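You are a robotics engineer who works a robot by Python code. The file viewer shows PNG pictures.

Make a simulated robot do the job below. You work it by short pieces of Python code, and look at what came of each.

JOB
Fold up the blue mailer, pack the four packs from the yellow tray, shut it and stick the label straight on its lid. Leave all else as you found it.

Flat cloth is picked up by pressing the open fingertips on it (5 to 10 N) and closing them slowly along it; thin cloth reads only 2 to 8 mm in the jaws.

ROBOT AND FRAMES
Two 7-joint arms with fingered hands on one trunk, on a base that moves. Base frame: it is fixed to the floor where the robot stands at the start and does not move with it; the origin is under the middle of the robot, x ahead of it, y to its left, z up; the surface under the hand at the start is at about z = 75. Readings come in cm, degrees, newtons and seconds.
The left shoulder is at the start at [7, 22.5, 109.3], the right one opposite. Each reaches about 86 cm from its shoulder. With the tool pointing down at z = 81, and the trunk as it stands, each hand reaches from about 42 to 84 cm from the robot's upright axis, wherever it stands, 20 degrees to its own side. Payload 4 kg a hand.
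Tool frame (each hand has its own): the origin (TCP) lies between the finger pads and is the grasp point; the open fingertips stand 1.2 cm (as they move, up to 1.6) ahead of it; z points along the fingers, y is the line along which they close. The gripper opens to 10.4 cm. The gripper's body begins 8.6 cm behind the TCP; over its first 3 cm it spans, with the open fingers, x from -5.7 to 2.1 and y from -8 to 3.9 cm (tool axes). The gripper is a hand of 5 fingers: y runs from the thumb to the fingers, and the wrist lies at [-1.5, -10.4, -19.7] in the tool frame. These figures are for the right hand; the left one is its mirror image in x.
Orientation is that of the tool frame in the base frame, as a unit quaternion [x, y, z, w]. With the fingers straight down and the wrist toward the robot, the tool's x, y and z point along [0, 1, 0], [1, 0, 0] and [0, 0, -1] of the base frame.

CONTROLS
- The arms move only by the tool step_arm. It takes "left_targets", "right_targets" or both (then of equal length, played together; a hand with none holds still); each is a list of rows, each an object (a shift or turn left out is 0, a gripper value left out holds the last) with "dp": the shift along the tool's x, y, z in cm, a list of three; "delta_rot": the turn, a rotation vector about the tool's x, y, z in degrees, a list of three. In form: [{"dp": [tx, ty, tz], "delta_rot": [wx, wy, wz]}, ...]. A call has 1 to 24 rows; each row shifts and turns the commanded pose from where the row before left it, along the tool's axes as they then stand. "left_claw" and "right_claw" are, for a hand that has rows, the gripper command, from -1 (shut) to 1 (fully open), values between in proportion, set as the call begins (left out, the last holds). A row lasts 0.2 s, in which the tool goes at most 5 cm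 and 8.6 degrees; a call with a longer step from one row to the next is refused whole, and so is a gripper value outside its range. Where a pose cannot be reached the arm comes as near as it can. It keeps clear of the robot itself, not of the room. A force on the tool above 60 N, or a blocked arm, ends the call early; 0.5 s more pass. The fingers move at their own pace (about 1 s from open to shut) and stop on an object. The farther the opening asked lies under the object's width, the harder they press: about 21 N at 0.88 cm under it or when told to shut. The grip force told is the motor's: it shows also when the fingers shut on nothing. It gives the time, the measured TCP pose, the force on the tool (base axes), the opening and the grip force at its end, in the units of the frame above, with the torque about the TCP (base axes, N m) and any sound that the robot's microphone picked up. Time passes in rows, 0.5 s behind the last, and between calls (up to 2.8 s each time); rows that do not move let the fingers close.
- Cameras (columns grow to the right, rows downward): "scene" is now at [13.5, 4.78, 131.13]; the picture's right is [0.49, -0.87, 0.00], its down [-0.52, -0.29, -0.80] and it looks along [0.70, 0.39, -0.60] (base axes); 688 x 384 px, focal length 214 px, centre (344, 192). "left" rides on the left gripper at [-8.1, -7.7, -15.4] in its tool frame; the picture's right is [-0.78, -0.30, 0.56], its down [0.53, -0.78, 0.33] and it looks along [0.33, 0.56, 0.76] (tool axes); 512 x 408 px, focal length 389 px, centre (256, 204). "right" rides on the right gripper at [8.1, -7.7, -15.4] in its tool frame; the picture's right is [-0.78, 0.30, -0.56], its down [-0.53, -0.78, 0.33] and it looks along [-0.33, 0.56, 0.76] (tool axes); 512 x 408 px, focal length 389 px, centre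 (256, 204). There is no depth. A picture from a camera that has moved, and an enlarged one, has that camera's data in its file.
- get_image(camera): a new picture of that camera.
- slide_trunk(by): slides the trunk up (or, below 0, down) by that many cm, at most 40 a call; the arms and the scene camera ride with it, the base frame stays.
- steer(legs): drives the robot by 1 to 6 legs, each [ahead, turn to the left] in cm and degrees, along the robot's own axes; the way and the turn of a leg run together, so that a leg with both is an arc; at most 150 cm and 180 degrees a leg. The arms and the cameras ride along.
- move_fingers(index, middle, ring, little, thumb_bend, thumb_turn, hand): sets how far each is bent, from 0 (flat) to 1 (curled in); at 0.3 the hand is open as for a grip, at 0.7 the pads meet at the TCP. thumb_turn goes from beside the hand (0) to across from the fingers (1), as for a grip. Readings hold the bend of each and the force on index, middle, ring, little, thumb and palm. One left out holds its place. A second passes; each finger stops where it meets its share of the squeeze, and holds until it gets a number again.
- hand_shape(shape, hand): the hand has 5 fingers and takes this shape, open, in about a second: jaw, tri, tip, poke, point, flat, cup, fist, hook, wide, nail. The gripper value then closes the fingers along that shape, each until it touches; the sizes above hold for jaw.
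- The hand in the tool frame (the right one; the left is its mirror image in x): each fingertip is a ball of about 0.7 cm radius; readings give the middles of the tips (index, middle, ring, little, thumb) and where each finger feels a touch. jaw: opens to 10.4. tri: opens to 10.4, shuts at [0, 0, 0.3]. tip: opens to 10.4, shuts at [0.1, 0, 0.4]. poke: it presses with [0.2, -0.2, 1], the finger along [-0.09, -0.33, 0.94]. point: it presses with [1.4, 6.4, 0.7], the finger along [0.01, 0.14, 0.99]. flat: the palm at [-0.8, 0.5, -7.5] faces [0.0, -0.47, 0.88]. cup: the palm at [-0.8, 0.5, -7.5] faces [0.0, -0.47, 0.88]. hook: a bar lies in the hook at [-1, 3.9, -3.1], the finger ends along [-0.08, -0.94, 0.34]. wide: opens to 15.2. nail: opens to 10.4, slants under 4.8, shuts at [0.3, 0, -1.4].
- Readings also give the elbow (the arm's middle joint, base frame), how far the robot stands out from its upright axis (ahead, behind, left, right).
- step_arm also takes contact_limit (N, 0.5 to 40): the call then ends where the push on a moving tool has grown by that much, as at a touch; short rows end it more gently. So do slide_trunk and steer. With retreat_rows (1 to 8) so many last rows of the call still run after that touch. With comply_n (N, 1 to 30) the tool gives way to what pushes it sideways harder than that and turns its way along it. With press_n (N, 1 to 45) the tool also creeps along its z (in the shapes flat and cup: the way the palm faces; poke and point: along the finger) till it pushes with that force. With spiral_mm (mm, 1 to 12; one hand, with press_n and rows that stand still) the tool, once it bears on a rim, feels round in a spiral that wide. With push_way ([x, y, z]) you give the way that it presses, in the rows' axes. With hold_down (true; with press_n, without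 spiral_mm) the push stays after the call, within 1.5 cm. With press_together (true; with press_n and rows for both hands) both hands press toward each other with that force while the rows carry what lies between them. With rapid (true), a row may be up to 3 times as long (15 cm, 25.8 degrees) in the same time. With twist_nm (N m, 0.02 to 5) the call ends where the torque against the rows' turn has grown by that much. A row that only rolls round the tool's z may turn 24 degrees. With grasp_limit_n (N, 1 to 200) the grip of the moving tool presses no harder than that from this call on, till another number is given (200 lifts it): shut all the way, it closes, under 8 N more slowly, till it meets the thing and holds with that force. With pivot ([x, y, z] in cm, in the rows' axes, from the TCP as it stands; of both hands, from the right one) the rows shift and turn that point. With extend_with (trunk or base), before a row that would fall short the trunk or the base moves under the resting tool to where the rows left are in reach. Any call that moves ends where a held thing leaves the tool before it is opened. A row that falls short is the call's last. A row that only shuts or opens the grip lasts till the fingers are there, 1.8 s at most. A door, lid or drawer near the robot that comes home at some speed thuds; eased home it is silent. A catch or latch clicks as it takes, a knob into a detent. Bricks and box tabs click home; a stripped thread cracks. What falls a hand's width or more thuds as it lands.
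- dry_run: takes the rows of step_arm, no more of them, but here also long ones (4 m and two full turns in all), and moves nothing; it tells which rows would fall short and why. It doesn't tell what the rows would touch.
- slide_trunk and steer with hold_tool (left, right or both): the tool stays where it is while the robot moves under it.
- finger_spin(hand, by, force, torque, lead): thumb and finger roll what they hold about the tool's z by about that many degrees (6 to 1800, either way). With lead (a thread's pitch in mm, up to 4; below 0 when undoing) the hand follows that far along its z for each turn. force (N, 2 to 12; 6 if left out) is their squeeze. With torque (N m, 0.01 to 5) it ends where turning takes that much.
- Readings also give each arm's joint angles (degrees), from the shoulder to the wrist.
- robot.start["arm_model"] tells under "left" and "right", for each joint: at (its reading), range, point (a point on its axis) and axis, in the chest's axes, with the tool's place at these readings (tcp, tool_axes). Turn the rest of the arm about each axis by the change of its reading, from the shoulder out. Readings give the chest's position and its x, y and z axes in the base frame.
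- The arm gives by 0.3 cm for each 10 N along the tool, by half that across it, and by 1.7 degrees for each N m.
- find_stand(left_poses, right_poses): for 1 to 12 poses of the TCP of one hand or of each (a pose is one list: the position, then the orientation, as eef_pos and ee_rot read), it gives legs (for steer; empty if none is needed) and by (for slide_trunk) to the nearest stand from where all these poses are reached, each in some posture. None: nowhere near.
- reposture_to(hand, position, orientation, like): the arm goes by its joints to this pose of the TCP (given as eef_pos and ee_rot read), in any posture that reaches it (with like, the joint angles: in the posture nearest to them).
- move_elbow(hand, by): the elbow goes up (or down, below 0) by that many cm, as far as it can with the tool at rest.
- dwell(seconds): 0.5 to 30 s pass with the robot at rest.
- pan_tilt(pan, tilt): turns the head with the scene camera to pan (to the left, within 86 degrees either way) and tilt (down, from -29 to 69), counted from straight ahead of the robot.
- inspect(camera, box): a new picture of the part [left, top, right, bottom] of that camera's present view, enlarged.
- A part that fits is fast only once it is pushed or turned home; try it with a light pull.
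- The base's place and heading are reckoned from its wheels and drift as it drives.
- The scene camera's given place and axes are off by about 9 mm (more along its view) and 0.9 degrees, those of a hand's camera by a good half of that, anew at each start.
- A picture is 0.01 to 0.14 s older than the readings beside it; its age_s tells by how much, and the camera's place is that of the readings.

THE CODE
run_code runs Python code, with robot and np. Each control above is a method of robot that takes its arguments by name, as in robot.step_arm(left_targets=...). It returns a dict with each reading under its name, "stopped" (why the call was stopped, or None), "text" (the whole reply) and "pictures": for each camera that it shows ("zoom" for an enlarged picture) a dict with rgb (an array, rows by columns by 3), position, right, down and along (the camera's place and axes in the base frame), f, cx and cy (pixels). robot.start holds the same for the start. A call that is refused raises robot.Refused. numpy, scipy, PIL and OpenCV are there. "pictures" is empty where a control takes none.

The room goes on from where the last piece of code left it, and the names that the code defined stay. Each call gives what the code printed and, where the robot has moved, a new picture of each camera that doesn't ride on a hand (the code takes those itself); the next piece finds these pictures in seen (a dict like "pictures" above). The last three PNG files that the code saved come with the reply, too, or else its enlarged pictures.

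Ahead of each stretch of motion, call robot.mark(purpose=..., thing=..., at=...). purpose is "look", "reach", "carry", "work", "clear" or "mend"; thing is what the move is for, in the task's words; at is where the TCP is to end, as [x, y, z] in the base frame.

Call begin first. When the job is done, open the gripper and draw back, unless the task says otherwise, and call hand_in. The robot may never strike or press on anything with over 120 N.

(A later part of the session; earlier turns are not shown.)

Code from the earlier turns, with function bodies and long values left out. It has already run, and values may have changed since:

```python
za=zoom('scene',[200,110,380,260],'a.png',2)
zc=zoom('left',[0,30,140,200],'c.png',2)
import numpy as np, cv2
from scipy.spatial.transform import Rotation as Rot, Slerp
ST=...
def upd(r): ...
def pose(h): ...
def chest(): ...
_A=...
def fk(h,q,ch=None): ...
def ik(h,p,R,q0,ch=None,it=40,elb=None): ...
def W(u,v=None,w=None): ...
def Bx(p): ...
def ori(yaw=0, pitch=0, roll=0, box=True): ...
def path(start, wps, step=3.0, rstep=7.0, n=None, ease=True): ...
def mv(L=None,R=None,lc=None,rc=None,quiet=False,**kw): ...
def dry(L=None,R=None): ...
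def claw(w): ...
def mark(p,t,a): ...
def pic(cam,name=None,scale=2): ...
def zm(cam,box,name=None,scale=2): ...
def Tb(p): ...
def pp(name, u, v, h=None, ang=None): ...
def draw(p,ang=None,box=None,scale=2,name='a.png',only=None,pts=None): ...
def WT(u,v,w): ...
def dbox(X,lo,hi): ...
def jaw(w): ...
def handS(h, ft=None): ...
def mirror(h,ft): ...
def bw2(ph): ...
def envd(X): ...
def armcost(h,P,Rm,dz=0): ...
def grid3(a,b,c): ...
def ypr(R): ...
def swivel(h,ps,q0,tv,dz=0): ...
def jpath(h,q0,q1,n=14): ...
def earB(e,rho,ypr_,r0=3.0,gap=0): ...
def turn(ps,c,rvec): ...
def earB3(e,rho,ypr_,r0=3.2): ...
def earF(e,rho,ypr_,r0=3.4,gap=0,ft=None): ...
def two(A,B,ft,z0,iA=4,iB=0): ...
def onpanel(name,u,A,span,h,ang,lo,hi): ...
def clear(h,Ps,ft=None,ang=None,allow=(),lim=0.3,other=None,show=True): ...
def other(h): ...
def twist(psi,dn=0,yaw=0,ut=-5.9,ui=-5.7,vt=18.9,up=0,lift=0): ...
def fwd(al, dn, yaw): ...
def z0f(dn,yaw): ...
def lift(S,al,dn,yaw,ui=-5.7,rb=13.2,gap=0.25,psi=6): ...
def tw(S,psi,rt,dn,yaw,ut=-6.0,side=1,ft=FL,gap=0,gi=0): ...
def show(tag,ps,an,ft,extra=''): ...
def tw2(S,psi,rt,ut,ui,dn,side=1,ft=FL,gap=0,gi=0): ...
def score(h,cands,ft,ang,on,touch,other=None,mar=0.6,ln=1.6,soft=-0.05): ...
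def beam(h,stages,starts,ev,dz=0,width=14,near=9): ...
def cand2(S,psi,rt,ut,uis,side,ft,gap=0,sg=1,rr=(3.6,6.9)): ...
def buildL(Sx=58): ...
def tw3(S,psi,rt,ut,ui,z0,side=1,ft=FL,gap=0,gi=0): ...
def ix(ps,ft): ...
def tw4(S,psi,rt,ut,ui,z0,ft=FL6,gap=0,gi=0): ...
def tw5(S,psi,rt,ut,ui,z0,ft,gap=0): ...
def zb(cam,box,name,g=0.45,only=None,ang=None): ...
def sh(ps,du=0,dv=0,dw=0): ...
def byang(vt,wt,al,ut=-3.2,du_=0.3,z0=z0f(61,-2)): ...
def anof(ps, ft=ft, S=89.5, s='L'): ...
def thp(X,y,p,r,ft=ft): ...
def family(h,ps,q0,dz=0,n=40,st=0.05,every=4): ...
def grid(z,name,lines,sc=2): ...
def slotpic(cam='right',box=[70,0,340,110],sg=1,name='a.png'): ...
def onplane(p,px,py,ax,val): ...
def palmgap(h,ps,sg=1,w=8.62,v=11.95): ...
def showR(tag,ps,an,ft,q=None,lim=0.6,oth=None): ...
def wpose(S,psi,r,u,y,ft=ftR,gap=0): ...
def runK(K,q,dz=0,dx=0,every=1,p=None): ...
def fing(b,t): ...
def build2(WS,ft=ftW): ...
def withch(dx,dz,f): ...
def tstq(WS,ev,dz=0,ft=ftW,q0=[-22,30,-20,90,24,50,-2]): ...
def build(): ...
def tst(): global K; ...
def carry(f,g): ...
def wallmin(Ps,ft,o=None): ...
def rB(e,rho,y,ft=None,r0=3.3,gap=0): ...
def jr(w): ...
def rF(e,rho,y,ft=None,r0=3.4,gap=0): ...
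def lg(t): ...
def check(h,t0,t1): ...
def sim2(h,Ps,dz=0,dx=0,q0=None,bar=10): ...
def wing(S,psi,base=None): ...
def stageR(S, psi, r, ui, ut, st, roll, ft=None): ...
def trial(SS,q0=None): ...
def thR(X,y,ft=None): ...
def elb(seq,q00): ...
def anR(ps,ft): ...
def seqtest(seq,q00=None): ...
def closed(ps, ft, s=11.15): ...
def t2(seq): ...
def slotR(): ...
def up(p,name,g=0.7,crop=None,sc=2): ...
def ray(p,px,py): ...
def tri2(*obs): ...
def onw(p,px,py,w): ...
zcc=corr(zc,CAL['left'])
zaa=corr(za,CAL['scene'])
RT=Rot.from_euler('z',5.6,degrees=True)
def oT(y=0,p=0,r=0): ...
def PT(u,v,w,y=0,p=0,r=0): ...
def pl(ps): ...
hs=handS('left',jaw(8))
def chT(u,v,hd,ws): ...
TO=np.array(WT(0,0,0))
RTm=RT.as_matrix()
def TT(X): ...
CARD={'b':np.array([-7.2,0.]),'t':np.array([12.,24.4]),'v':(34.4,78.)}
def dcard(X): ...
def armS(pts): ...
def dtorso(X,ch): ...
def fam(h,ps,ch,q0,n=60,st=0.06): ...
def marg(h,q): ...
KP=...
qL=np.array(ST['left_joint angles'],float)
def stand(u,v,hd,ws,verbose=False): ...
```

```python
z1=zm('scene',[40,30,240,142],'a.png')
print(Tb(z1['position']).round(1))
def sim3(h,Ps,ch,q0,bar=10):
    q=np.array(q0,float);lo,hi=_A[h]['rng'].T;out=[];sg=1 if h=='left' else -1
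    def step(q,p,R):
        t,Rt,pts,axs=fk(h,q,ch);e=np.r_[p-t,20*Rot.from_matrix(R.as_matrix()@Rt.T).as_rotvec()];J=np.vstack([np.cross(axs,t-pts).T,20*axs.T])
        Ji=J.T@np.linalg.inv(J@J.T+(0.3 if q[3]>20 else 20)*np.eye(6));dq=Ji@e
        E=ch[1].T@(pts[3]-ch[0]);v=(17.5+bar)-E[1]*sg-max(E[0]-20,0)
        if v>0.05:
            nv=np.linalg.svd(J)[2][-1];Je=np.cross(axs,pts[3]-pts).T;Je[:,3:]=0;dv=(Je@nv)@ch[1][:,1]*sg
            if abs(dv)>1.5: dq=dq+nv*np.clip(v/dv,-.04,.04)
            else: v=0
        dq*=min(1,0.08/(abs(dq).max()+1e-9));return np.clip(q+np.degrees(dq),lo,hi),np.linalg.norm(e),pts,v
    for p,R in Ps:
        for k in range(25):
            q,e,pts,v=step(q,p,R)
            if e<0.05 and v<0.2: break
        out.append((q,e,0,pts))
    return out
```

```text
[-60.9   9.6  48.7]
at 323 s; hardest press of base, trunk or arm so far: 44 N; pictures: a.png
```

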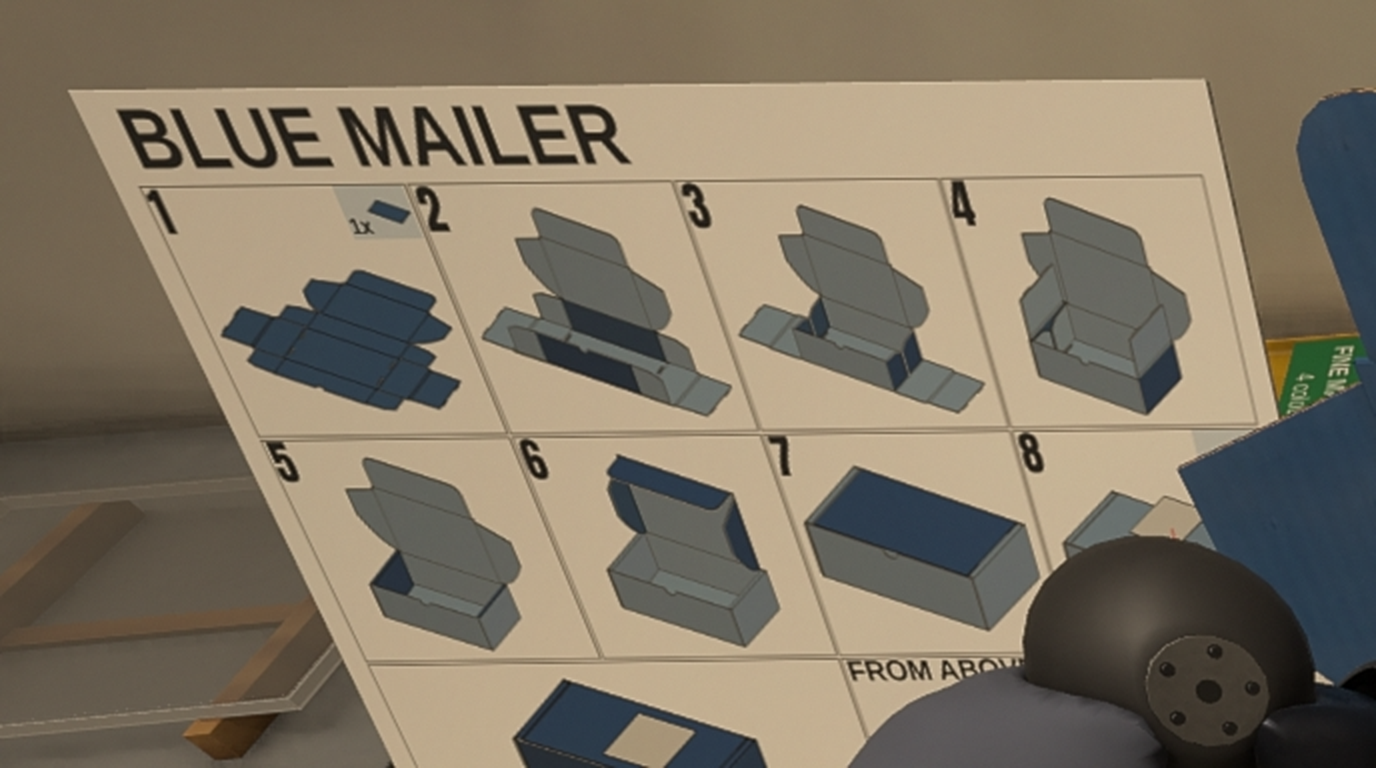

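```python
for nm,o1,o2 in [('TL',(z1,68,89),(za,444,56)),('TR',(z1,1207,79),(za,879,176))]:
    X,e=tri2(o1,o2);print(nm,Tb(X).round(1),round(e,2))
    X,e=tri2(o1,(zaa,)+o2[1:]);print(nm,'zaa',Tb(X).round(1),round(e,2))
    for w in (20,22,24.4,26,28,30): print('   w',w,onw(*o1,w).round(1),onw(*o2,w).round(1))
print('BL',onw(za,386,416,0.3),'BR',onw(za,775,610,0.3),'foot',onw(za,924,460,0.3))
s0=pic('scene')
print('BL now',onw(s0,211,315,0.3))
```

```text
TL [21.4 81.9 24.3] 0.13
TL zaa [15.9 76.8 25.7] 0.18
   w 20 [35.4 94.1 20. ] [30.9 92.9 20. ]
   w 22 [28.7 88.2 22. ] [26.5 87.9 22. ]
   w 24.4 [20.6 81.1 24.4] [21.4 81.9 24.4]
   w 26 [15.3 76.4 26. ] [17.9 77.9 26. ]
   w 28 [ 8.5 70.5 28. ] [13.6 72.9 28. ]
   w 30 [ 1.8 64.6 30. ] [ 9.2 67.9 30. ]
TR [12.  34.3 25.5] 0.34
TR zaa [ 9. 33. 26.] 0.19
   w 20 [28.2 39.5 20. ] [23.2 40.6 20. ]
   w 22 [22.  37.5 22. ] [19.3 38.5 22. ]
   w 24.4 [14.5 34.9 24.4] [14.6 35.9 24.4]
   w 26 [ 9.5 33.3 26. ] [11.4 34.2 26. ]
   w 28 [ 3.3 31.2 28. ] [ 7.5 32.1 28. ]
   w 30 [-2.9 29.1 30. ] [ 3.6 30.  30. ]
BL [ 1.32 77.71  0.3 ] BR [-4.59 35.39  0.3 ] foot [14.44 33.04  0.3 ]
BL now [-1.41 76.62  0.3 ]
at 323 s; hardest press of base, trunk or arm so far: 44 N; pictures: none, as the robot has not moved
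```

```python
CQ=np.array([[-6,35,0],[0,77.5,0],[18,79,25.5],[12,34.3,25.5]],float)
def dquad(X,Q):
    X=np.atleast_2d(X);o=Q[0];a=Q[1]-Q[0];la=np.linalg.norm(a);a=a/la;b=Q[3]-Q[0];b0=b@a;b=b-b0*a;lb=np.linalg.norm(b);b=b/lb;n=np.cross(a,b)
    Y=X-o;s=Y@a;t=Y@b;s=s-b0*np.clip(t/lb,0,1)
    return np.sqrt(np.maximum(np.maximum(-s,s-la),0)**2+np.maximum(np.maximum(-t,t-lb),0)**2+(Y@n)**2)
def dcard(X): return dquad(X,CQ)
def stand(u,v,hd,ws,verbose=False,keys=None):
    ch=chT(u,v,hd,ws);res={}
    for k,ps in KP.items():
        if keys and k not in keys: continue
        line=''
        for br,q0 in (('-',[40,60,-90,70,60,-60,0.]),('+',[40,60,-90,70,-60,60,90.])):
            best=None
            for q,pts in fam('left',ps,ch,np.array(q0),n=24,st=0.1):
                X,r=armS(pts);c=(dcard(TT(X))-r).min();tt=(dtorso(X[10:],ch)-r[10:]).min();m=marg('left',q)
                s=min(c,8)+min(tt,5)+min(m,20)/4
                if best is None or s>best[0]: best=(s,c,tt,m,q,TT(pts[3]))
            res[k+br]=best
            if best: line+=' | c%.1f t%.0f m%.0f '%best[1:4]+str(best[4].round(0).astype(int).tolist())+' E'+str(best[5].round(0).astype(int).tolist())
        if verbose: print('  ',k,line)
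    return res
for st_ in [(-40,45,-45,54),(-40,50,-70,54),(-40,50,-70,48),(-40,55,-90,54)]:
    print(st_);stand(*st_,verbose=True)
```

```text
(-40, 45, -45, 54)
   red  | c3.2 t33 m20 [73, 43, -127, 63, 56, -37, 101] E[13, 54, 46]
   green  | c2.3 t31 m19 [49, 48, -83, 30, 145, -49, -97] E[10, 60, 39] | c3.9 t32 m26 [60, 46, -121, 30, 2, 47, 72] E[11, 58, 41]
   whiteY  | c0.3 t33 m26 [27, 64, -59, 49, 138, -48, -99] E[7, 71, 40] | c3.1 t34 m26 [59, 64, -121, 49, 5, 43, 61] E[10, 67, 45]
   white0  | c-0.1 t35 m21 [70, 68, -126, 80, 36, -31, 107] E[11, 68, 48]
   black  | c4.3 t35 m18 [70, 61, -129, 60, 65, -20, 81] E[12, 65, 47]
   box0  | c13.3 t10 m13 [49, -8, -111, 79, 28, -102, 143] E[-7, 35, 32]
   box90  | c8.5 t12 m42 [25, 19, -77, 98, 10, -53, 31] E[-3, 53, 25]
(-40, 50, -70, 54)
   red  | c4.3 t35 m32 [60, 73, -115, 76, 46, -37, 113] E[16, 53, 48]
   green  | c3.3 t32 m24 [-10, 66, -19, 47, 140, -45, -95] E[11, 62, 40] | c7.4 t35 m27 [45, 74, -120, 47, 30, 43, 55] E[15, 55, 46]
   whiteY  | c0.8 t31 m23 [-43, 60, 13, 56, 138, -47, -102] E[7, 70, 41] | c5.4 t35 m30 [30, 82, -117, 56, 44, 48, 38] E[15, 60, 48]
   white0  | c1.0 t35 m23 [53, 90, -124, 87, 16, -25, 139] E[15, 62, 52] | c1.0 t35 m25 [50, 90, -122, 87, 16, -25, 139] E[15, 62, 52]
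   black  | c6.0 t35 m26 [48, 85, -121, 68, 37, -11, 120] E[15, 60, 50] | c6.0 t35 m24 [50, 85, -123, 68, 37, -11, 121] E[15, 60, 50]
   box0  | c13.8 t17 m13 [56, 9, -110, 87, 40, -101, 159] E[-4, 27, 35]
   box90  | c9.8 t12 m38 [-2, 20, -39, 106, 3, -56, 20] E[-7, 54, 23]
(-40, 50, -70, 48)
   red  | c3.8 t36 m32 [69, 82, -115, 86, 48, -45, 106] E[16, 57, 45]
   green  | c3.4 t34 m20 [-30, 75, -4, 61, 144, -41, -89] E[12, 65, 40] | c7.0 t35 m19 [65, 85, -128, 61, 14, 38, 64] E[15, 59, 45]
   whiteY  | c5.5 t35 m32 [-34, 95, -50, 68, 43, 46, 38] E[15, 61, 48]
   white0  | c1.1 t35 m23 [-19, 102, -56, 96, 14, -24, 149] E[15, 60, 53] | c1.1 t35 m22 [-21, 102, -55, 96, 14, -24, 150] E[15, 60, 53]
   black  | c6.3 t36 m25 [-41, 101, -37, 78, 27, -10, 138] E[16, 58, 51] | c6.3 t36 m25 [-41, 101, -37, 78, 27, -10, 138] E[16, 58, 51]
   box0  | c10.9 t16 m7 [60, 12, -107, 97, 44, -108, 160] E[-2, 27, 31]
   box90  | c8.5 t10 m28 [-5, 15, -31, 116, 4, -68, 11] E[-10, 55, 16]
(-40, 55, -90, 54)
   red  | c4.7 t35 m23 [52, 87, -124, 76, 44, -25, 131] E[15, 46, 51] | c4.7 t35 m27 [49, 87, -120, 76, 44, -25, 131] E[15, 46, 51]
   green  | c2.5 t29 m24 [-42, 54, 23, 42, 137, -50, -98] E[10, 60, 39] | c7.2 t34 m40 [-2, 77, -96, 42, 61, 55, 46] E[14, 49, 45]
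   whiteY  | c5.2 t33 m22 [-44, 76, -60, 49, 64, 60, 33] E[14, 54, 46] | c5.2 t33 m22 [-44, 76, -60, 49, 64, 60, 33] E[14, 54, 46]
   white0  | c1.3 t35 m8 [-58, 92, -44, 84, 156, 24, 29] E[16, 48, 53]
   black  | c6.4 t35 m41 [-15, 86, -88, 64, 123, 13, 63] E[15, 49, 50]
   box0  | c11.9 t21 m9 [44, 29, -91, 94, 33, -106, 158] E[-3, 28, 33]
   box90  | c10.9 t13 m34 [-15, 18, -15, 110, 2, -55, 18] E[-8, 55, 23]
at 323 s; hardest press of base, trunk or arm so far: 44 N; pictures: none, as the robot has not moved
```

```python
print('leg foot',onw(s0,410,562,-74.9).round(1),onw(s0,385,568,-74.9).round(1),onw(s0,420,550,-74.9).round(1))
print('tables',onw(s0,68,463,0).round(1),onw(s0,0,478,0).round(1),onw(s0,80,470,0).round(1))
def rodr(a,th):
    K=np.array([[0,-a[2],a[1]],[a[2],0,-a[0]],[-a[1],a[0],0]]);return np.eye(3)+np.sin(th)[:,None,None]*K+(1-np.cos(th))[:,None,None]*(K@K)
def fkv(h,Q,ch):
    A=_A[h];Q=np.atleast_2d(Q);N=len(Q);R=np.tile(np.eye(3),(N,1,1));t=np.zeros((N,3));pts=[]
    for i in range(7):
        p=np.array(A['pt'][i],float);a=np.array(A['ax'][i],float);a=a/np.linalg.norm(a)
        pts.append(R@p+t);Ri=rodr(a,np.radians(Q[:,i]-A['at'][i]));t=t+np.einsum('nij,nj->ni',R,p-Ri@p);R=R@Ri
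    tcp=R@np.array(A['tcp'],float)+t;Rt=R@np.array(A['R'],float)
    return tcp@ch[1].T+ch[0],ch[1]@Rt,np.stack(pts,1)@ch[1].T+ch[0]
a_=fkv('left',qL,chest());b_=fk('left',qL);print(a_[0],b_[0],abs(a_[1][0]-b_[1]).max(),abs(a_[2][0]-b_[2]).max(),ST['left_eef_pos'])
def bq(*c): return TT(np.array([W(*x) for x in c]))
def boxquads():
    ul=lambda w:np.interp(w,[8.3,32],[8.8,10.2])
    return {'lid':bq((ul(8),-11.6,8),(ul(8),11.6,8),(ul(32),11.6,32),(ul(32),-11.6,32)),
     'flap':bq((ul(10),-18.7,10),(ul(10),18.7,10),(ul(23),18.7,23),(ul(23),-18.7,23)),
     'F':bq((-8.1,-12,0),(-8.1,12,0),(-8.7,12,8.4),(-8.7,-12,8.4)),'B':bq((8.1,-12,0),(8.1,12,0),(8.7,12,8.4),(8.7,-12,8.4)),
     'L':bq((-8.2,11.87,0),(8.2,11.87,0),(8.2,11.87,8.4),(-8.2,11.87,8.4)),'R':bq((-8.2,-11.87,0),(8.2,-11.87,0),(8.2,-11.87,8.4),(-8.2,-11.87,8.4)),
     'Lo':bq((-8.2,12.55,0),(8.2,12.55,0),(8.2,12.55,8.4),(-8.2,12.55,8.4))}
BQ=boxquads();print(BQ['lid'].round(1),BQ['flap'].round(1))
print([ (k,Tb(pp(k,*x)).round(1)) for k,x in [('lid',(10,0)),('lid',(32,0))]] if False else '')
def sph(h,Q,ch,ft,extra=None,sub=2):
    tcp,Rt,pts=fkv(h,Q,ch);hp,hr,hn=handS(h,ft);hp=hp[::sub];hr=hr[::sub];hn=list(hn[::sub])
    if extra is not None: hp=np.vstack([hp,extra[0]]);hr=np.r_[hr,extra[1]];hn+=['pack']*len(extra[1])
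    H=np.einsum('nij,kj->nki',Rt,hp)+tcp[:,None];t=np.linspace(0,1,8)[None,:,None];S,E,Wr=pts[:,1:2],pts[:,3:4],pts[:,5:6]
    X=np.concatenate([H,S+(E-S)*t,E+(Wr-E)*t],1);r=np.r_[hr,np.full(8,6.0),np.linspace(5.8,4.6,8)]
    return X,r,np.array(hn+['upper']*8+['fore']*8)
def obst(X,r,nm,ch=None):
    N,K,_=X.shape;Y=TT(X.reshape(-1,3));rr=np.tile(r,N);o={}
    o['card']=dcard(Y)-rr
    for k,Qd in BQ.items(): o[k]=dquad(Y,Qd)-rr
    o['table']=dbox(Y,(-24.9,-34,-3),(45,200,0))-rr;o['back']=44.5-Y[:,0]-rr;o['wall']=Y[:,1]+34.4-rr;o['stand']=dbox(Y,(-25.5,46,0),(-11.3,58.2,7.2))-rr
    if ch is not None:
        Z=(X.reshape(-1,3)-ch[0])@ch[1];m=np.tile(nm!='upper',N)
        rad=np.interp(Z[:,2],[-60,-35,-15,5,10,35],[10,12,15,15,14,14]);o['body']=np.where(m,np.hypot(Z[:,0]-np.interp(Z[:,2],[5,12],[0,3]),Z[:,1])-rad-rr,99)
    return {k:v.reshape(N,K) for k,v in o.items()}
def worst(o,nm,lim=6):
    return ' '.join('%s %.1f(%s@%d)'%(k,v.min(),nm[np.unravel_index(v.argmin(),v.shape)[1]],np.unravel_index(v.argmin(),v.shape)[0]) for k,v in o.items() if v.min()<lim)
X,r,nm=sph('left',qL,chest(),mirror('left',jaw(8)));print(worst(obst(X,r,nm,chest()),nm,10))
```

```text
leg foot [-20.2  80.3 -74.9] [-20.8  86.7 -74.9] [-17.4  78.3 -74.9]
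tables [-26.2  81.9   0. ] [-27.2  88.7   0. ] [-27.5  79.8   0. ]
[[38.64 25.2  76.48]] [38.63 25.19 76.48] 3.0971801382340125e-05 0.0005102659775673146 [38.57, 25.15, 76.29]
[[-12.4   3.1   8. ]
 [-10.5  26.2   8. ]
 [ -9.1  26.1  32. ]
 [-11.    3.   32. ]] [[-12.8  -4.   10. ]
 [ -9.8  33.3  10. ]
 [ -9.   33.2  23. ]
 [-12.1  -4.   23. ]]

lid 3.7(little@0) flap 3.9(palm@0) F 5.4(thumb@0) B 3.1(little@0) L 1.5(thumb@0) Lo 2.1(thumb@0) table 0.8(middle@0) stand 7.5(fore@0)
at 323 s; hardest press of base, trunk or arm so far: 44 N; pictures: none, as the robot has not moved
```

```python
def bestq(h,ps,ch,ft,seeds,skip=('table',),cap=7,extra=None,tuck=True):
    best=None
    for q0 in seeds:
        F=fam(h,ps,ch,np.array(q0,float),n=36,st=0.07)
        if not F: continue
        Q=np.array([f[0] for f in F]);X,r,nm=sph(h,Q,ch,ft,extra);o=obst(X,r,nm,ch);arm=np.isin(nm,['fore','upper','wrist','cam'])
        c=np.min([v[:,arm].min(1) for k,v in o.items()],0);m=np.array([marg(h,q) for q in Q])
        Ey=np.array([(ch[1].T@(f[1][3]-ch[0])) for f in F]);bar=np.maximum(27.5-Ey[:,1]*(1 if h=='left' else -1)-np.maximum(Ey[:,0]-20,0),0)
        s=np.minimum(c,cap)+np.minimum(m,25)/6-bar*tuck+0.02*np.minimum(np.min([v[:,nm=='fore'].min(1) for v in o.values()],0),15);i=s.argmax()
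        if best is None or s[i]>best[0]: best=(s[i],Q[i],c[i],m[i],TT(F[i][1][3]),worst({k:v[i:i+1,arm] for k,v in o.items()},nm[arm],6))
    return best
SE=[[40,60,-90,70,60,-60,0.],[45,74,-120,47,30,43,55],[0,20,-40,106,3,-56,20]]
KP={'red0':PT(31,35,1.7,0,-6),'red90':PT(31,35,1.7,-90),'green':PT(32.5,41.5,1.4,-90,0),'white':PT(29,52.5,1.7,-90,0),'black':PT(36.5,54,1.7,0,-6),
    'boxR':(W(0,-6,1.6),ori(-90)),'boxL':(W(-2,5,1.6),ori(-90)),'box0':(W(0,0,1.6),ori(0,-5))}
ft8=mirror('left',jaw(7))
for st_ in [(-40,48,-70,54),(-40,48,-55,54),(-40,48,-70,60),(-41,44,-70,56)]:
    ch=chT(*st_);print(st_)
    for k,ps in KP.items():
        b=bestq('left',ps,ch,ft8,SE)
        print('  ',k,None if b is None else (b[1].round(0).astype(int).tolist(),'c%.1f m%.0f'%b[2:4],b[4].round(0).tolist(),b[5]))
```

```text
(-40, 48, -70, 54)
   red0 ([64, 75, -122, 79, 39, -36, 121], 'c3.9 m25', [16.0, 52.0, 49.0], 'card 3.9(fore@0)')
   red90 ([52, 73, -121, 53, 25, 35, 59], 'c7.4 m26', [15.0, 52.0, 46.0], '')
   green ([43, 75, -119, 47, 32, 45, 53], 'c5.9 m28', [15.0, 54.0, 46.0], 'back 5.9(fore@0)')
   white ([28, 81, -119, 54, 48, 52, 36], 'c5.5 m28', [15.0, 58.0, 48.0], 'card 5.5(fore@0)')
   black ([41, 86, -117, 69, 17, -12, 141], 'c5.5 m30', [15.0, 59.0, 50.0], 'card 5.5(fore@0)')
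   boxR ([0, 12, -34, 100, 3, -57, 12], 'c0.8 m35', [-11.0, 50.0, 21.0], 'lid 1.9(fore@0) flap 0.8(fore@0)')
   boxL ([-21, 14, -28, 115, -3, -53, 8], 'c4.7 m29', [-13.0, 61.0, 23.0], 'flap 4.9(fore@0) L 4.7(wrist@0) Lo 4.7(wrist@0)')
   box0 ([5, 3, -46, 94, -25, -106, 106], 'c5.2 m9', [-15.0, 45.0, 21.0], 'flap 5.2(fore@0) F 5.8(wrist@0) body 5.9(fore@0)')
(-40, 48, -55, 54)
   red0 ([70, 55, -122, 70, 47, -40, 109], 'c3.1 m25', [14.0, 55.0, 46.0], 'card 3.1(fore@0)')
   red90 ([62, 55, -120, 45, 2, 35, 76], 'c5.9 m27', [14.0, 56.0, 44.0], 'card 5.9(fore@0)')
   green ([56, 59, -117, 41, 5, 42, 70], 'c5.5 m30', [13.0, 59.0, 43.0], 'card 5.5(fore@0) back 5.9(fore@0)')
   white ([54, 73, -122, 55, 17, 41, 54], 'c4.2 m25', [13.0, 66.0, 47.0], 'card 4.2(fore@0)')
   black ([62, 73, -121, 66, 46, -21, 99], 'c4.4 m26', [13.0, 65.0, 48.0], 'card 4.4(fore@0)')
   boxR ([17, 10, -57, 89, 8, -55, 19], 'c-0.6 m33', [-8.0, 49.0, 23.0], 'lid 1.1(fore@0) flap -0.6(fore@0)')
   boxL ([-9, 12, -41, 108, 1, -56, 3], 'c4.7 m35', [-16.0, 62.0, 22.0], 'flap 5.2(fore@0) L 4.7(wrist@0) Lo 4.7(wrist@0) body 5.3(fore@0)')
   box0 ([80, -20, -146, 83, 73, -69, 168], 'c4.8 m1', [-11.0, 24.0, 47.0], 'lid 4.8(fore@0) F 5.8(wrist@0)')
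(-40, 48, -70, 60)
   red0 ([53, 65, -120, 66, 38, -30, 127], 'c4.0 m27', [15.0, 48.0, 50.0], 'card 4.0(fore@0)')
   red90 ([39, 60, -119, 33, 36, 44, 56], 'c6.9 m28', [13.0, 49.0, 45.0], '')
   green ([29, 57, -127, 18, 51, 56, 55], 'c4.9 m16', [11.0, 51.0, 42.0], 'card 4.9(fore@0) back 5.9(fore@0)')
   white ([16, 67, -115, 34, 55, 58, 39], 'c4.4 m32', [12.0, 57.0, 46.0], 'card 4.4(fore@0)')
   black ([16, 75, -93, 54, 13, -9, 143], 'c5.2 m29', [14.0, 57.0, 50.0], 'card 5.2(fore@0)')
   boxR ([0, 11, -35, 88, 1, -46, 13], 'c1.1 m34', [-11.0, 49.0, 27.0], 'lid 2.0(fore@0) flap 1.1(fore@0)')
   boxL ([-21, 11, -27, 103, -4, -43, 6], 'c4.7 m34', [-15.0, 61.0, 29.0], 'flap 5.1(fore@0) L 4.7(wrist@0) Lo 4.7(wrist@0)')
   box0 ([5, 2, -47, 82, -25, -96, 111], 'c5.8 m19', [-15.0, 45.0, 27.0], 'flap 5.9(fore@0) F 5.8(wrist@0) body 6.0(fore@0)')
(-41, 44, -70, 56)
   red0 ([58, 75, -122, 75, 35, -30, 125], 'c4.0 m25', [15.0, 49.0, 50.0], 'card 4.0(fore@0)')
   red90 ([42, 71, -119, 44, 33, 43, 54], 'c7.3 m28', [14.0, 49.0, 46.0], '')
   green ([31, 69, -118, 32, 41, 54, 51], 'c5.9 m29', [13.0, 50.0, 44.0], 'back 5.9(fore@0)')
   white ([16, 73, -120, 38, 57, 62, 37], 'c4.3 m27', [12.0, 54.0, 45.0], 'card 4.3(fore@0)')
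   black ([-5, 82, -71, 59, 8, -6, 145], 'c4.9 m27', [13.0, 56.0, 49.0], 'card 4.9(fore@0)')
   boxR ([-9, 10, -27, 103, 2, -53, 5], 'c2.2 m33', [-14.0, 50.0, 24.0], 'lid 2.8(fore@0) flap 2.2(fore@0)')
   boxL ([-30, 13, -22, 115, -1, -46, 1], 'c4.6 m29', [-16.0, 61.0, 27.0], 'flap 5.3(fore@0) L 4.7(wrist@0) Lo 4.7(wrist@0) body 4.6(cam@0)')
   box0 ([-1, 7, -46, 98, 153, 103, -73], 'c5.3 m11', [-15.0, 46.0, 23.0], 'flap 5.4(fore@0) F 5.8(wrist@0) body 5.3(fore@0)')
at 323 s; hardest press of base, trunk or arm so far: 44 N; pictures: none, as the robot has not moved
```

```python
pL=cmd('left');pR=cmd('right')
print(Bx(pL[0]),ypr(pL[1]),Bx(pR[0]),ypr(pR[1]))
R1=(pose('right')[0]+np.array(W(0,-0.3,0.7))-np.array(W(0,0,0)),pose('right')[1])
Rw=[sh(R1,0,0,8),(W(-6,-10,14),ori(72,16,10))]
Lw=[sh(pose('left'),0,0,8),(W(-4,7,13.5),ori(-72,10,0))]
PR=path(R1,Rw,n=7);PL=path(pose('left'),Lw,n=7)
qR=np.array(ST['right_joint angles'],float)
def chk(h,Ps,ft,q0=None,ch=None,extra=None,lim=4,v=True):
    ch=ch or chest();q0=ST[h+'_joint angles'] if q0 is None else q0;o=sim3(h,Ps,ch,q0);Q=np.array([x[0] for x in o]);X,r,nm=sph(h,Q,ch,ft,extra,sub=1);ob=obst(X,r,nm,ch)
    if v: print(h,'err %.1f marg %.0f'%(max(x[1] for x in o),min(marg(h,q) for q in Q)),'q',Q[-1].round(0).tolist(),'E',TT(o[-1][3][3]).round(0).tolist(),'|',worst(ob,nm,lim))
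    return Q,ob,nm
QR,ob,nm=chk('right',[R1]+PR,jaw(6.5),lim=9);print(ob['R'].min(1).round(1),ob['wall'].min(1).round(1))
QL,ob,nm=chk('left',PL,mirror('left',jaw(8)))
dry(PL,PR)
xy=ST['robot x, y, heading'];A0=np.r_[Tb([xy[0],xy[1],75])[:2],xy[2]-5.6];print('axis',A0)
def drive(A0,legs,n=12):
    u,v,h=A0;out=[]
    for d,t in legs:
        for k in range(n):
            hm=np.radians(h+t/n/2);u+=d/n*np.cos(hm);v+=d/n*np.sin(hm);h+=t/n;out.append((u,v,h))
    return np.array(out)
from scipy.optimize import fsolve
f=lambda x:drive(A0,[[6,70],[x[0],0],[x[1],-70-70-A0[2]]])[-1][:2]-[-40.5,46]
x=fsolve(f,[33,20]);legs=[[6,70],[round(x[0],1),0],[round(x[1],1),round(-140-A0[2],1)]];print(legs)
D=drive(A0,legs);print('leg dist',np.hypot(D[:,0]+21,D[:,1]-76).min())
for h,q,ft in (('left',QL[-1],mirror('left',jaw(8))),('right',QR[-1],jaw(6.5))):
    Xs=[sph(h,q,chT(*d,58),ft) for d in D];X=np.concatenate([x[0] for x in Xs]);print(h,worst(obst(X,Xs[0][1],Xs[0][2]),Xs[0][2],15))
```

```text
[-0.87  4.61  0.7 ] [-76.   0.   1.] [ -3.08 -10.35   1.  ] [83. 11. 16.]
right err 0.0 marg 16 q [39.0, 20.0, -19.0, 117.0, 75.0, -94.0, -8.0] E [-44.0, -23.0, 6.0] | lid 4.0(palm@0) flap 4.0(palm@0) F 3.8(thumb@7) B 4.1(palm@0) R 0.3(palm@0) table 0.6(thumb@0) wall 5.7(upper@7)
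[0.3 1.5 1.8 1.8 2.1 2.9 3.4 3.6] [6.5 6.5 6.6 6.8 6.8 6.2 5.8 5.7]
left err 0.0 marg 33 q [56.0, 48.0, -41.0, 111.0, 95.0, -75.0, -24.0] E [-44.0, 57.0, 17.0] | lid 3.6(little@1) flap 3.7(little@2) B 3.2(little@0) L 1.5(thumb@0) Lo 2.1(thumb@0) table 1.2(middle@0)
dry: every row is in reach
axis [-71.2  10.6  -0.5]
[[6, 70], [np.float64(34.4), 0], [np.float64(18.1), np.float64(-139.5)]]
leg dist 34.60145926032352
left card 14.9(upper@35) lid 9.3(thumb@35)
right lid 0.2(upper@27) flap 6.2(upper@27) wall 8.8(upper@0)
at 323 s; hardest press of base, trunk or arm so far: 44 N; pictures: scene
```

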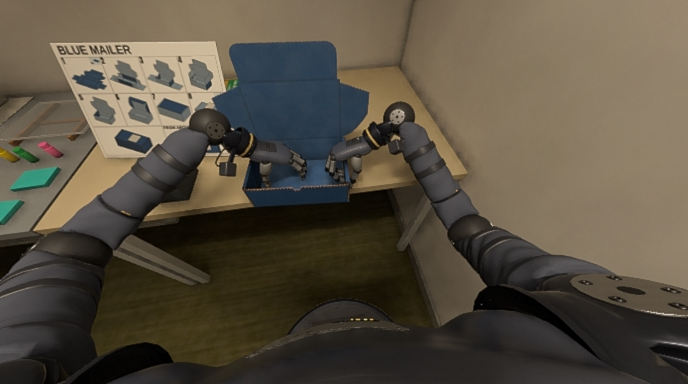

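```python
for Rw in ([sh(R1,0,0,8),(W(-6,-10,14),ori(72,16,10))],[sh(R1,0,0,8.5),(W(-7,-9,12.5),ori(76,14,12)),(W(-14,-6,12),ori(68,20,8))]):
    PR=path(R1,Rw,n=8);QR,ob,nm=chk('right',[R1]+PR,jaw(6.5),lim=7)
    for th in (80,90):
        f=lambda x:drive(A0,[[0,th],[x[0],0],[x[1],-70-th-A0[2]]])[-1][:2]-[-40.5,46]
        x=fsolve(f,[33,20]);legs=[[0,th],[round(float(x[0]),1),0],[round(float(x[1]),1),round(float(-70-th-A0[2]),1)]]
        D=drive(A0,legs,24);print('  ',legs,'leg dist %.1f'%np.hypot(D[:,0]+21,D[:,1]-76).min())
        for h,q,ft in (('left',QL[-1],mirror('left',jaw(8))),('right',QR[-1],jaw(6.5))):
            Xs=[sph(h,q,chT(*d,58),ft) for d in D];X=np.concatenate([x[0] for x in Xs]);print('     ',h,worst(obst(X,Xs[0][1],Xs[0][2]),Xs[0][2],15))
```

```text
right err 0.0 marg 16 q [39.0, 20.0, -19.0, 117.0, 75.0, -94.0, -8.0] E [-44.0, -23.0, 6.0] | lid 4.0(palm@0) flap 4.0(palm@0) F 3.8(thumb@8) B 4.1(palm@0) R 0.3(palm@0) table 0.6(thumb@0) wall 5.7(upper@8)
   [[0, 80], [33.9, 0], [33.2, -149.5]] leg dist 33.9
      left card 14.9(upper@71) lid 9.3(thumb@71)
      right lid 6.0(upper@57) flap 9.5(upper@56) wall 7.4(upper@0)
   [[0, 90], [30.2, 0], [43.6, -159.5]] leg dist 33.6
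      left card 14.9(upper@71) lid 9.3(thumb@71)
      right lid 9.9(upper@58) flap 12.4(upper@57) wall 7.6(upper@0)
right err 0.0 marg 8 q [28.0, 18.0, -25.0, 136.0, 60.0, -89.0, 3.0] E [-49.0, -21.0, 2.0] | lid 4.0(palm@0) flap 4.0(palm@0) F 1.9(thumb@5) B 4.1(palm@0) R 0.3(palm@0) table 0.6(thumb@0) wall 6.5(upper@5)
   [[0, 80], [33.9, 0], [33.2, -149.5]] leg dist 33.9
      left card 14.9(upper@71) lid 9.3(thumb@71)
      right lid 9.6(ring@66) flap 10.4(upper@55) wall 8.5(upper@0)
   [[0, 90], [30.2, 0], [43.6, -159.5]] leg dist 33.6
      left card 14.9(upper@71) lid 9.3(thumb@71)
      right lid 9.9(ring@67) flap 14.4(upper@57) wall 8.7(upper@0)
at 323 s; hardest press of base, trunk or arm so far: 44 N; pictures: none, as the robot has not moved
```

```python
Rw=[sh(R1,0,0,8),(W(-6,-11,14),ori(70,16,10))]
mark('clear','blue mailer',Rw[-1][0])
r=mv(R=[pose('right'),R1,R1],rc=claw(6.5),keep='l')
print(ST['right_fingertips'],ST['right_finger forces'],ST['right_ft_force'])
if not r['stopped'] and max(ST['right_finger forces'][:5])<1.5:
    PR=path(pose('right'),Rw,n=7);PL=path(pose('left'),Lw,n=7)
    r=mv(PL,PR)
print(ST['text'][-400:])
zm('scene',[170,20,430,220],'a.png')
```

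```text
clock: 324.0 | left_still pressing with: 22 | left_touch: [[-0.87, 5.32, 0.94], [0.64, 4.86, 1.13], -, -, [-0.14, -5.26, 1.01]] | right joints allow a turn about the tool's z of: [220.0, -140.0] | hardest press of base, trunk or arm so far: 44 N | stops so far: 1  
  right box [ -3.1  -10.65   2.33] F [-3.   8.2  7.3] M [-0.62, -0.67, 0.55] w 4.52 ff [0.0, 0.0, 0.0, 0.0, 0.1, 9.3] elb [18.86, -18.99, 78.76] q [35.6, 18.6, -23.5, 95.6, 79.3, -94.0, -32.4]
[[0.58, 2.45, 0.22], [-1.22, 2.16, -0.17], [-2.84, 2.55, -0.08], [-4.3, 4.54, -1.33], [0.1, -4.23, 0.36]] [0.0, 0.0, 0.0, 0.0, 0.1, 9.3] [-3.1, 8.2, 7.3]
clock: 326.8 | left joints allow a turn about the tool's z of: [160.0, -170.0] | right joints allow a turn about the tool's z of: [160.0, -180.0] | hardest press of base, trunk or arm so far: 44 N | stops so far: 1  
  left box [-3.84  7.02 12.76] F [-0.9  0.6 -0.2] M [-0.02, 0.02, 0.01] w 8.12 ff [0.0, 0.1, 0.0, 0.0, 0.0, 0.0] elb [12.37, 59.03, 91.49] q [55.7, 47.9, -41.0, 111.6, 94.7, -75.8, -23.1]
  right box [ -5.63 -11.33  13.62] F [ 0.1 -0.2  0.9] M [-0.01, -0.02, 0.0] w 6.62 ff [0.1, 0.0, 0.1, 0.0, 0.0, 0.1] elb [19.39, -21.01, 80.32] q [37.8, 22.0, -17.0, 118.8, 75.5, -92.5, -5.5]
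 allow a turn about the tool's z of: [160.0, -180.0]
trunk travel left (down, up): [-52.9, 41.1]
robot x, y, heading: [-10.85, 10.85, 5.1]
stands out: [54.0, 27.0, 54.2, 41.3]
chest position: [-10.91, 10.86, 103.44]
chest axes: [[0.9964, 0.0849, -0.0001], [-0.0849, 0.9964, -0.0001], [0.0001, 0.0001, 1.0]]
head pan, tilt: [-8.0, 53.9]
hardest press of base, trunk or arm so far: 44 N
stops so far: 1
at 327 s; hardest press of base, trunk or arm so far: 44 N; pictures: scene, a.png
```

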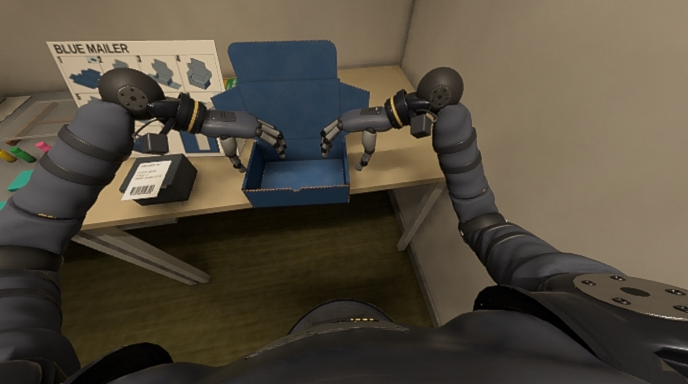

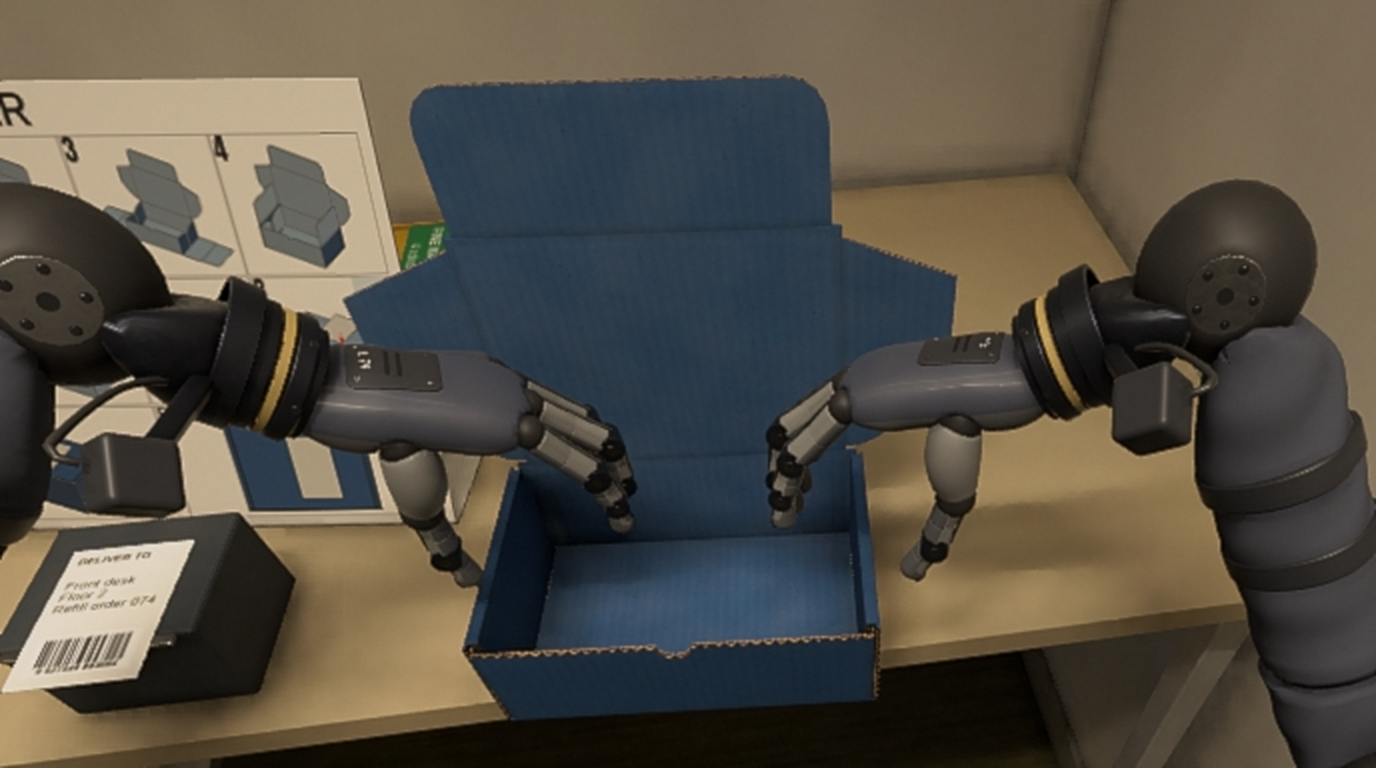

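```python
pl0=pic('left');pr0=pic('right');sA=pic('scene')
draw(pl0,name='a.png');draw(pr0,name='b.png')
mark('reach','packs in the yellow tray',WT(31,35,2))
r=upd(robot.slide_trunk(by=29.5));print(r['stopped'],ST['chest position'],Tb(ST['left_eef_pos']),Tb(ST['right_eef_pos']),Tb(ST['right_elbow']),Tb(ST['left_elbow']))
sA2=pic('scene','c.png')
```

```text
None [-10.8, 10.94, 132.76] [-23.25  22.77  42.39] [-26.52   4.61  43.17] [-44.07 -23.62  34.32] [-43.55  56.79  46.25]
at 331 s; hardest press of base, trunk or arm so far: 44 N; pictures: scene, a.png, b.png, c.png
```

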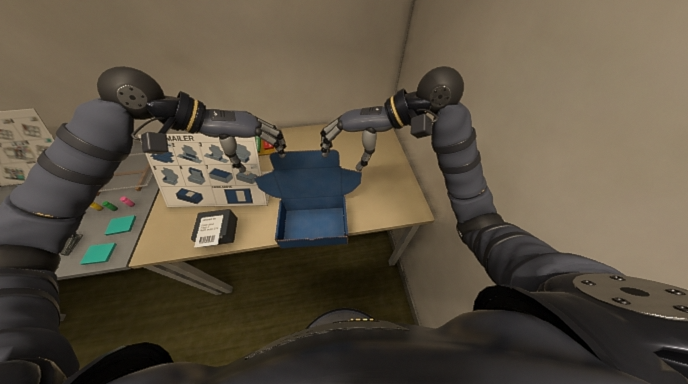

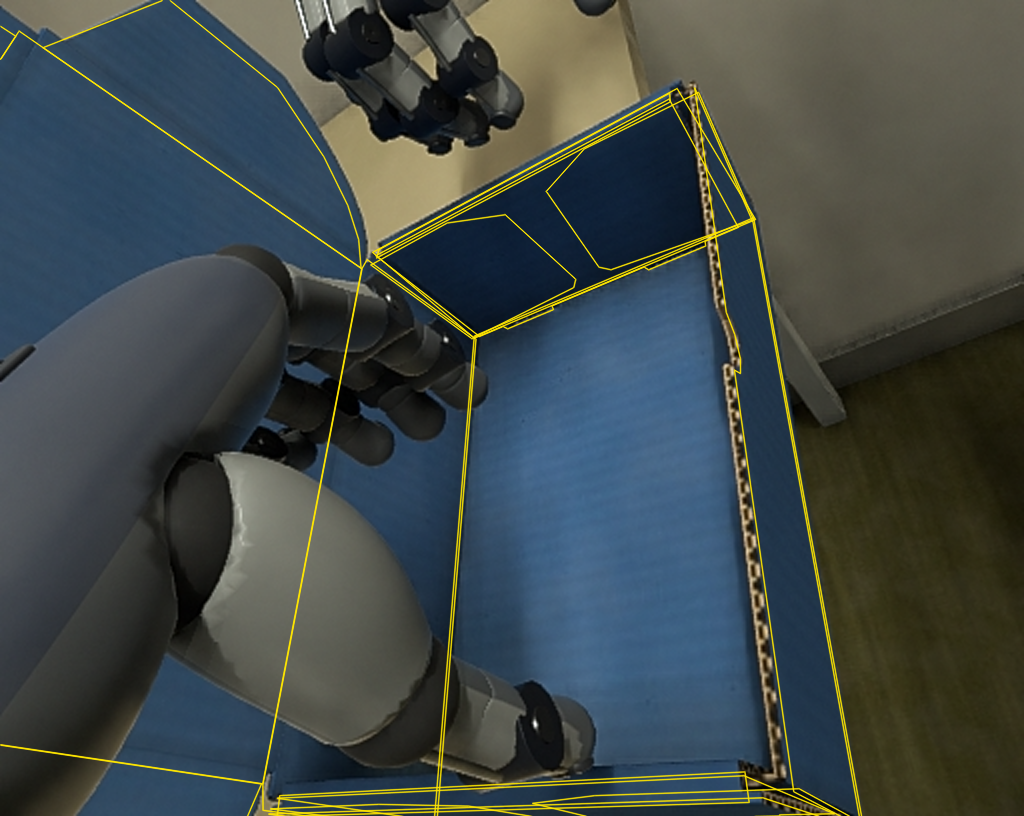

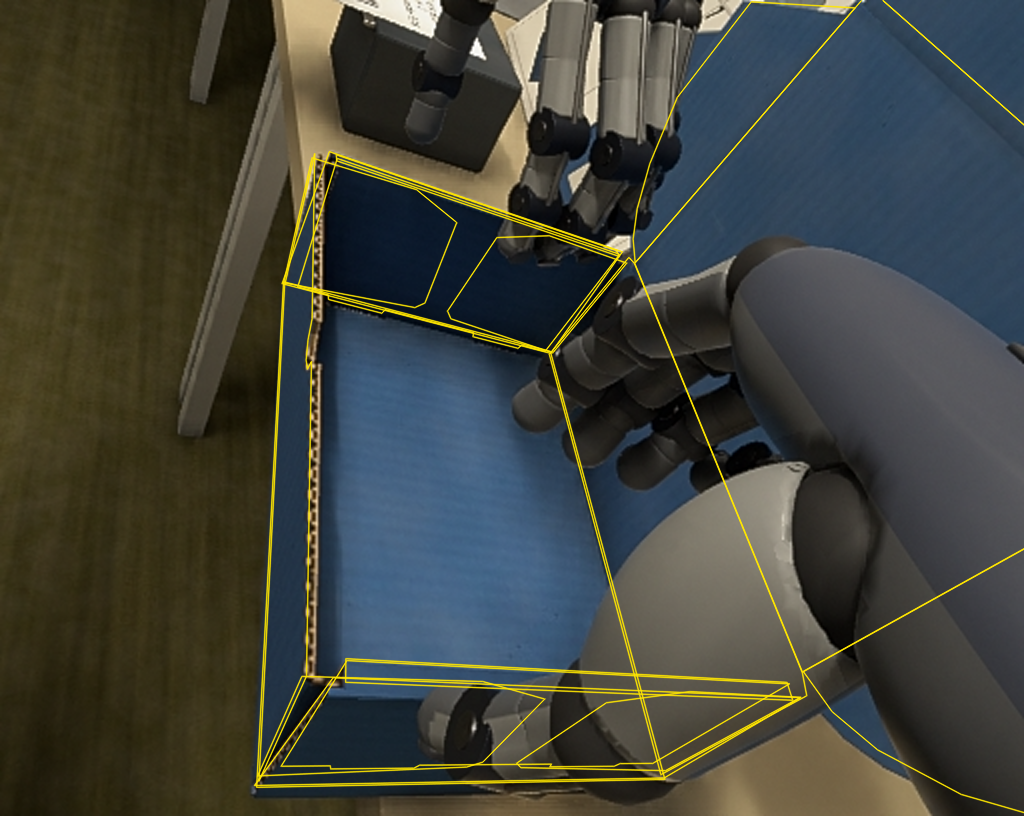

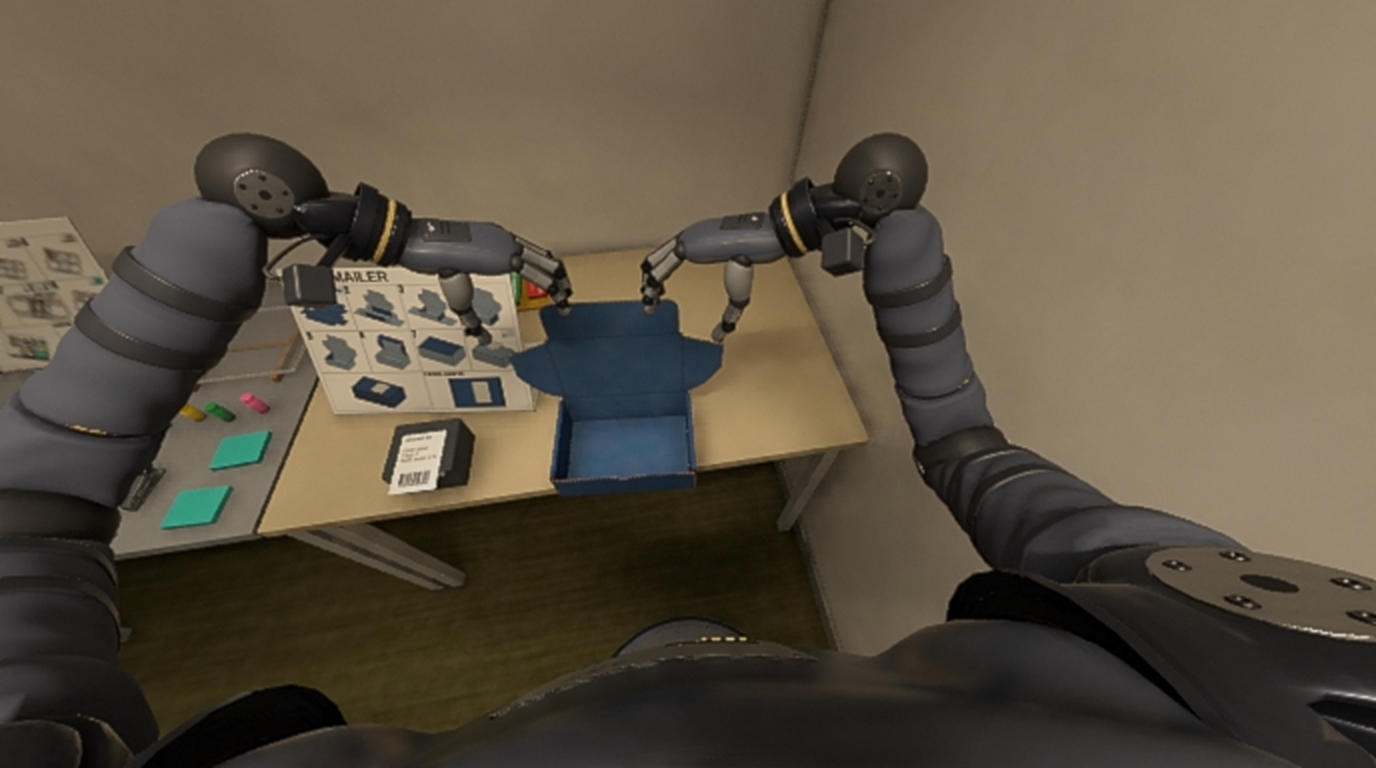

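```python
zA2=zm('scene',[130,110,380,250]);up(zA2,'a.png',g=1)
pr1=pic('right','b.png')
mark('look','floor on the way to the yellow tray',ST['left_eef_pos'])
r=upd(robot.pan_tilt(pan=40,tilt=54))
sA3=pic('scene','c.png')
```

```text
at 333 s; hardest press of base, trunk or arm so far: 44 N; pictures: scene, a.png, b.png, c.png
```

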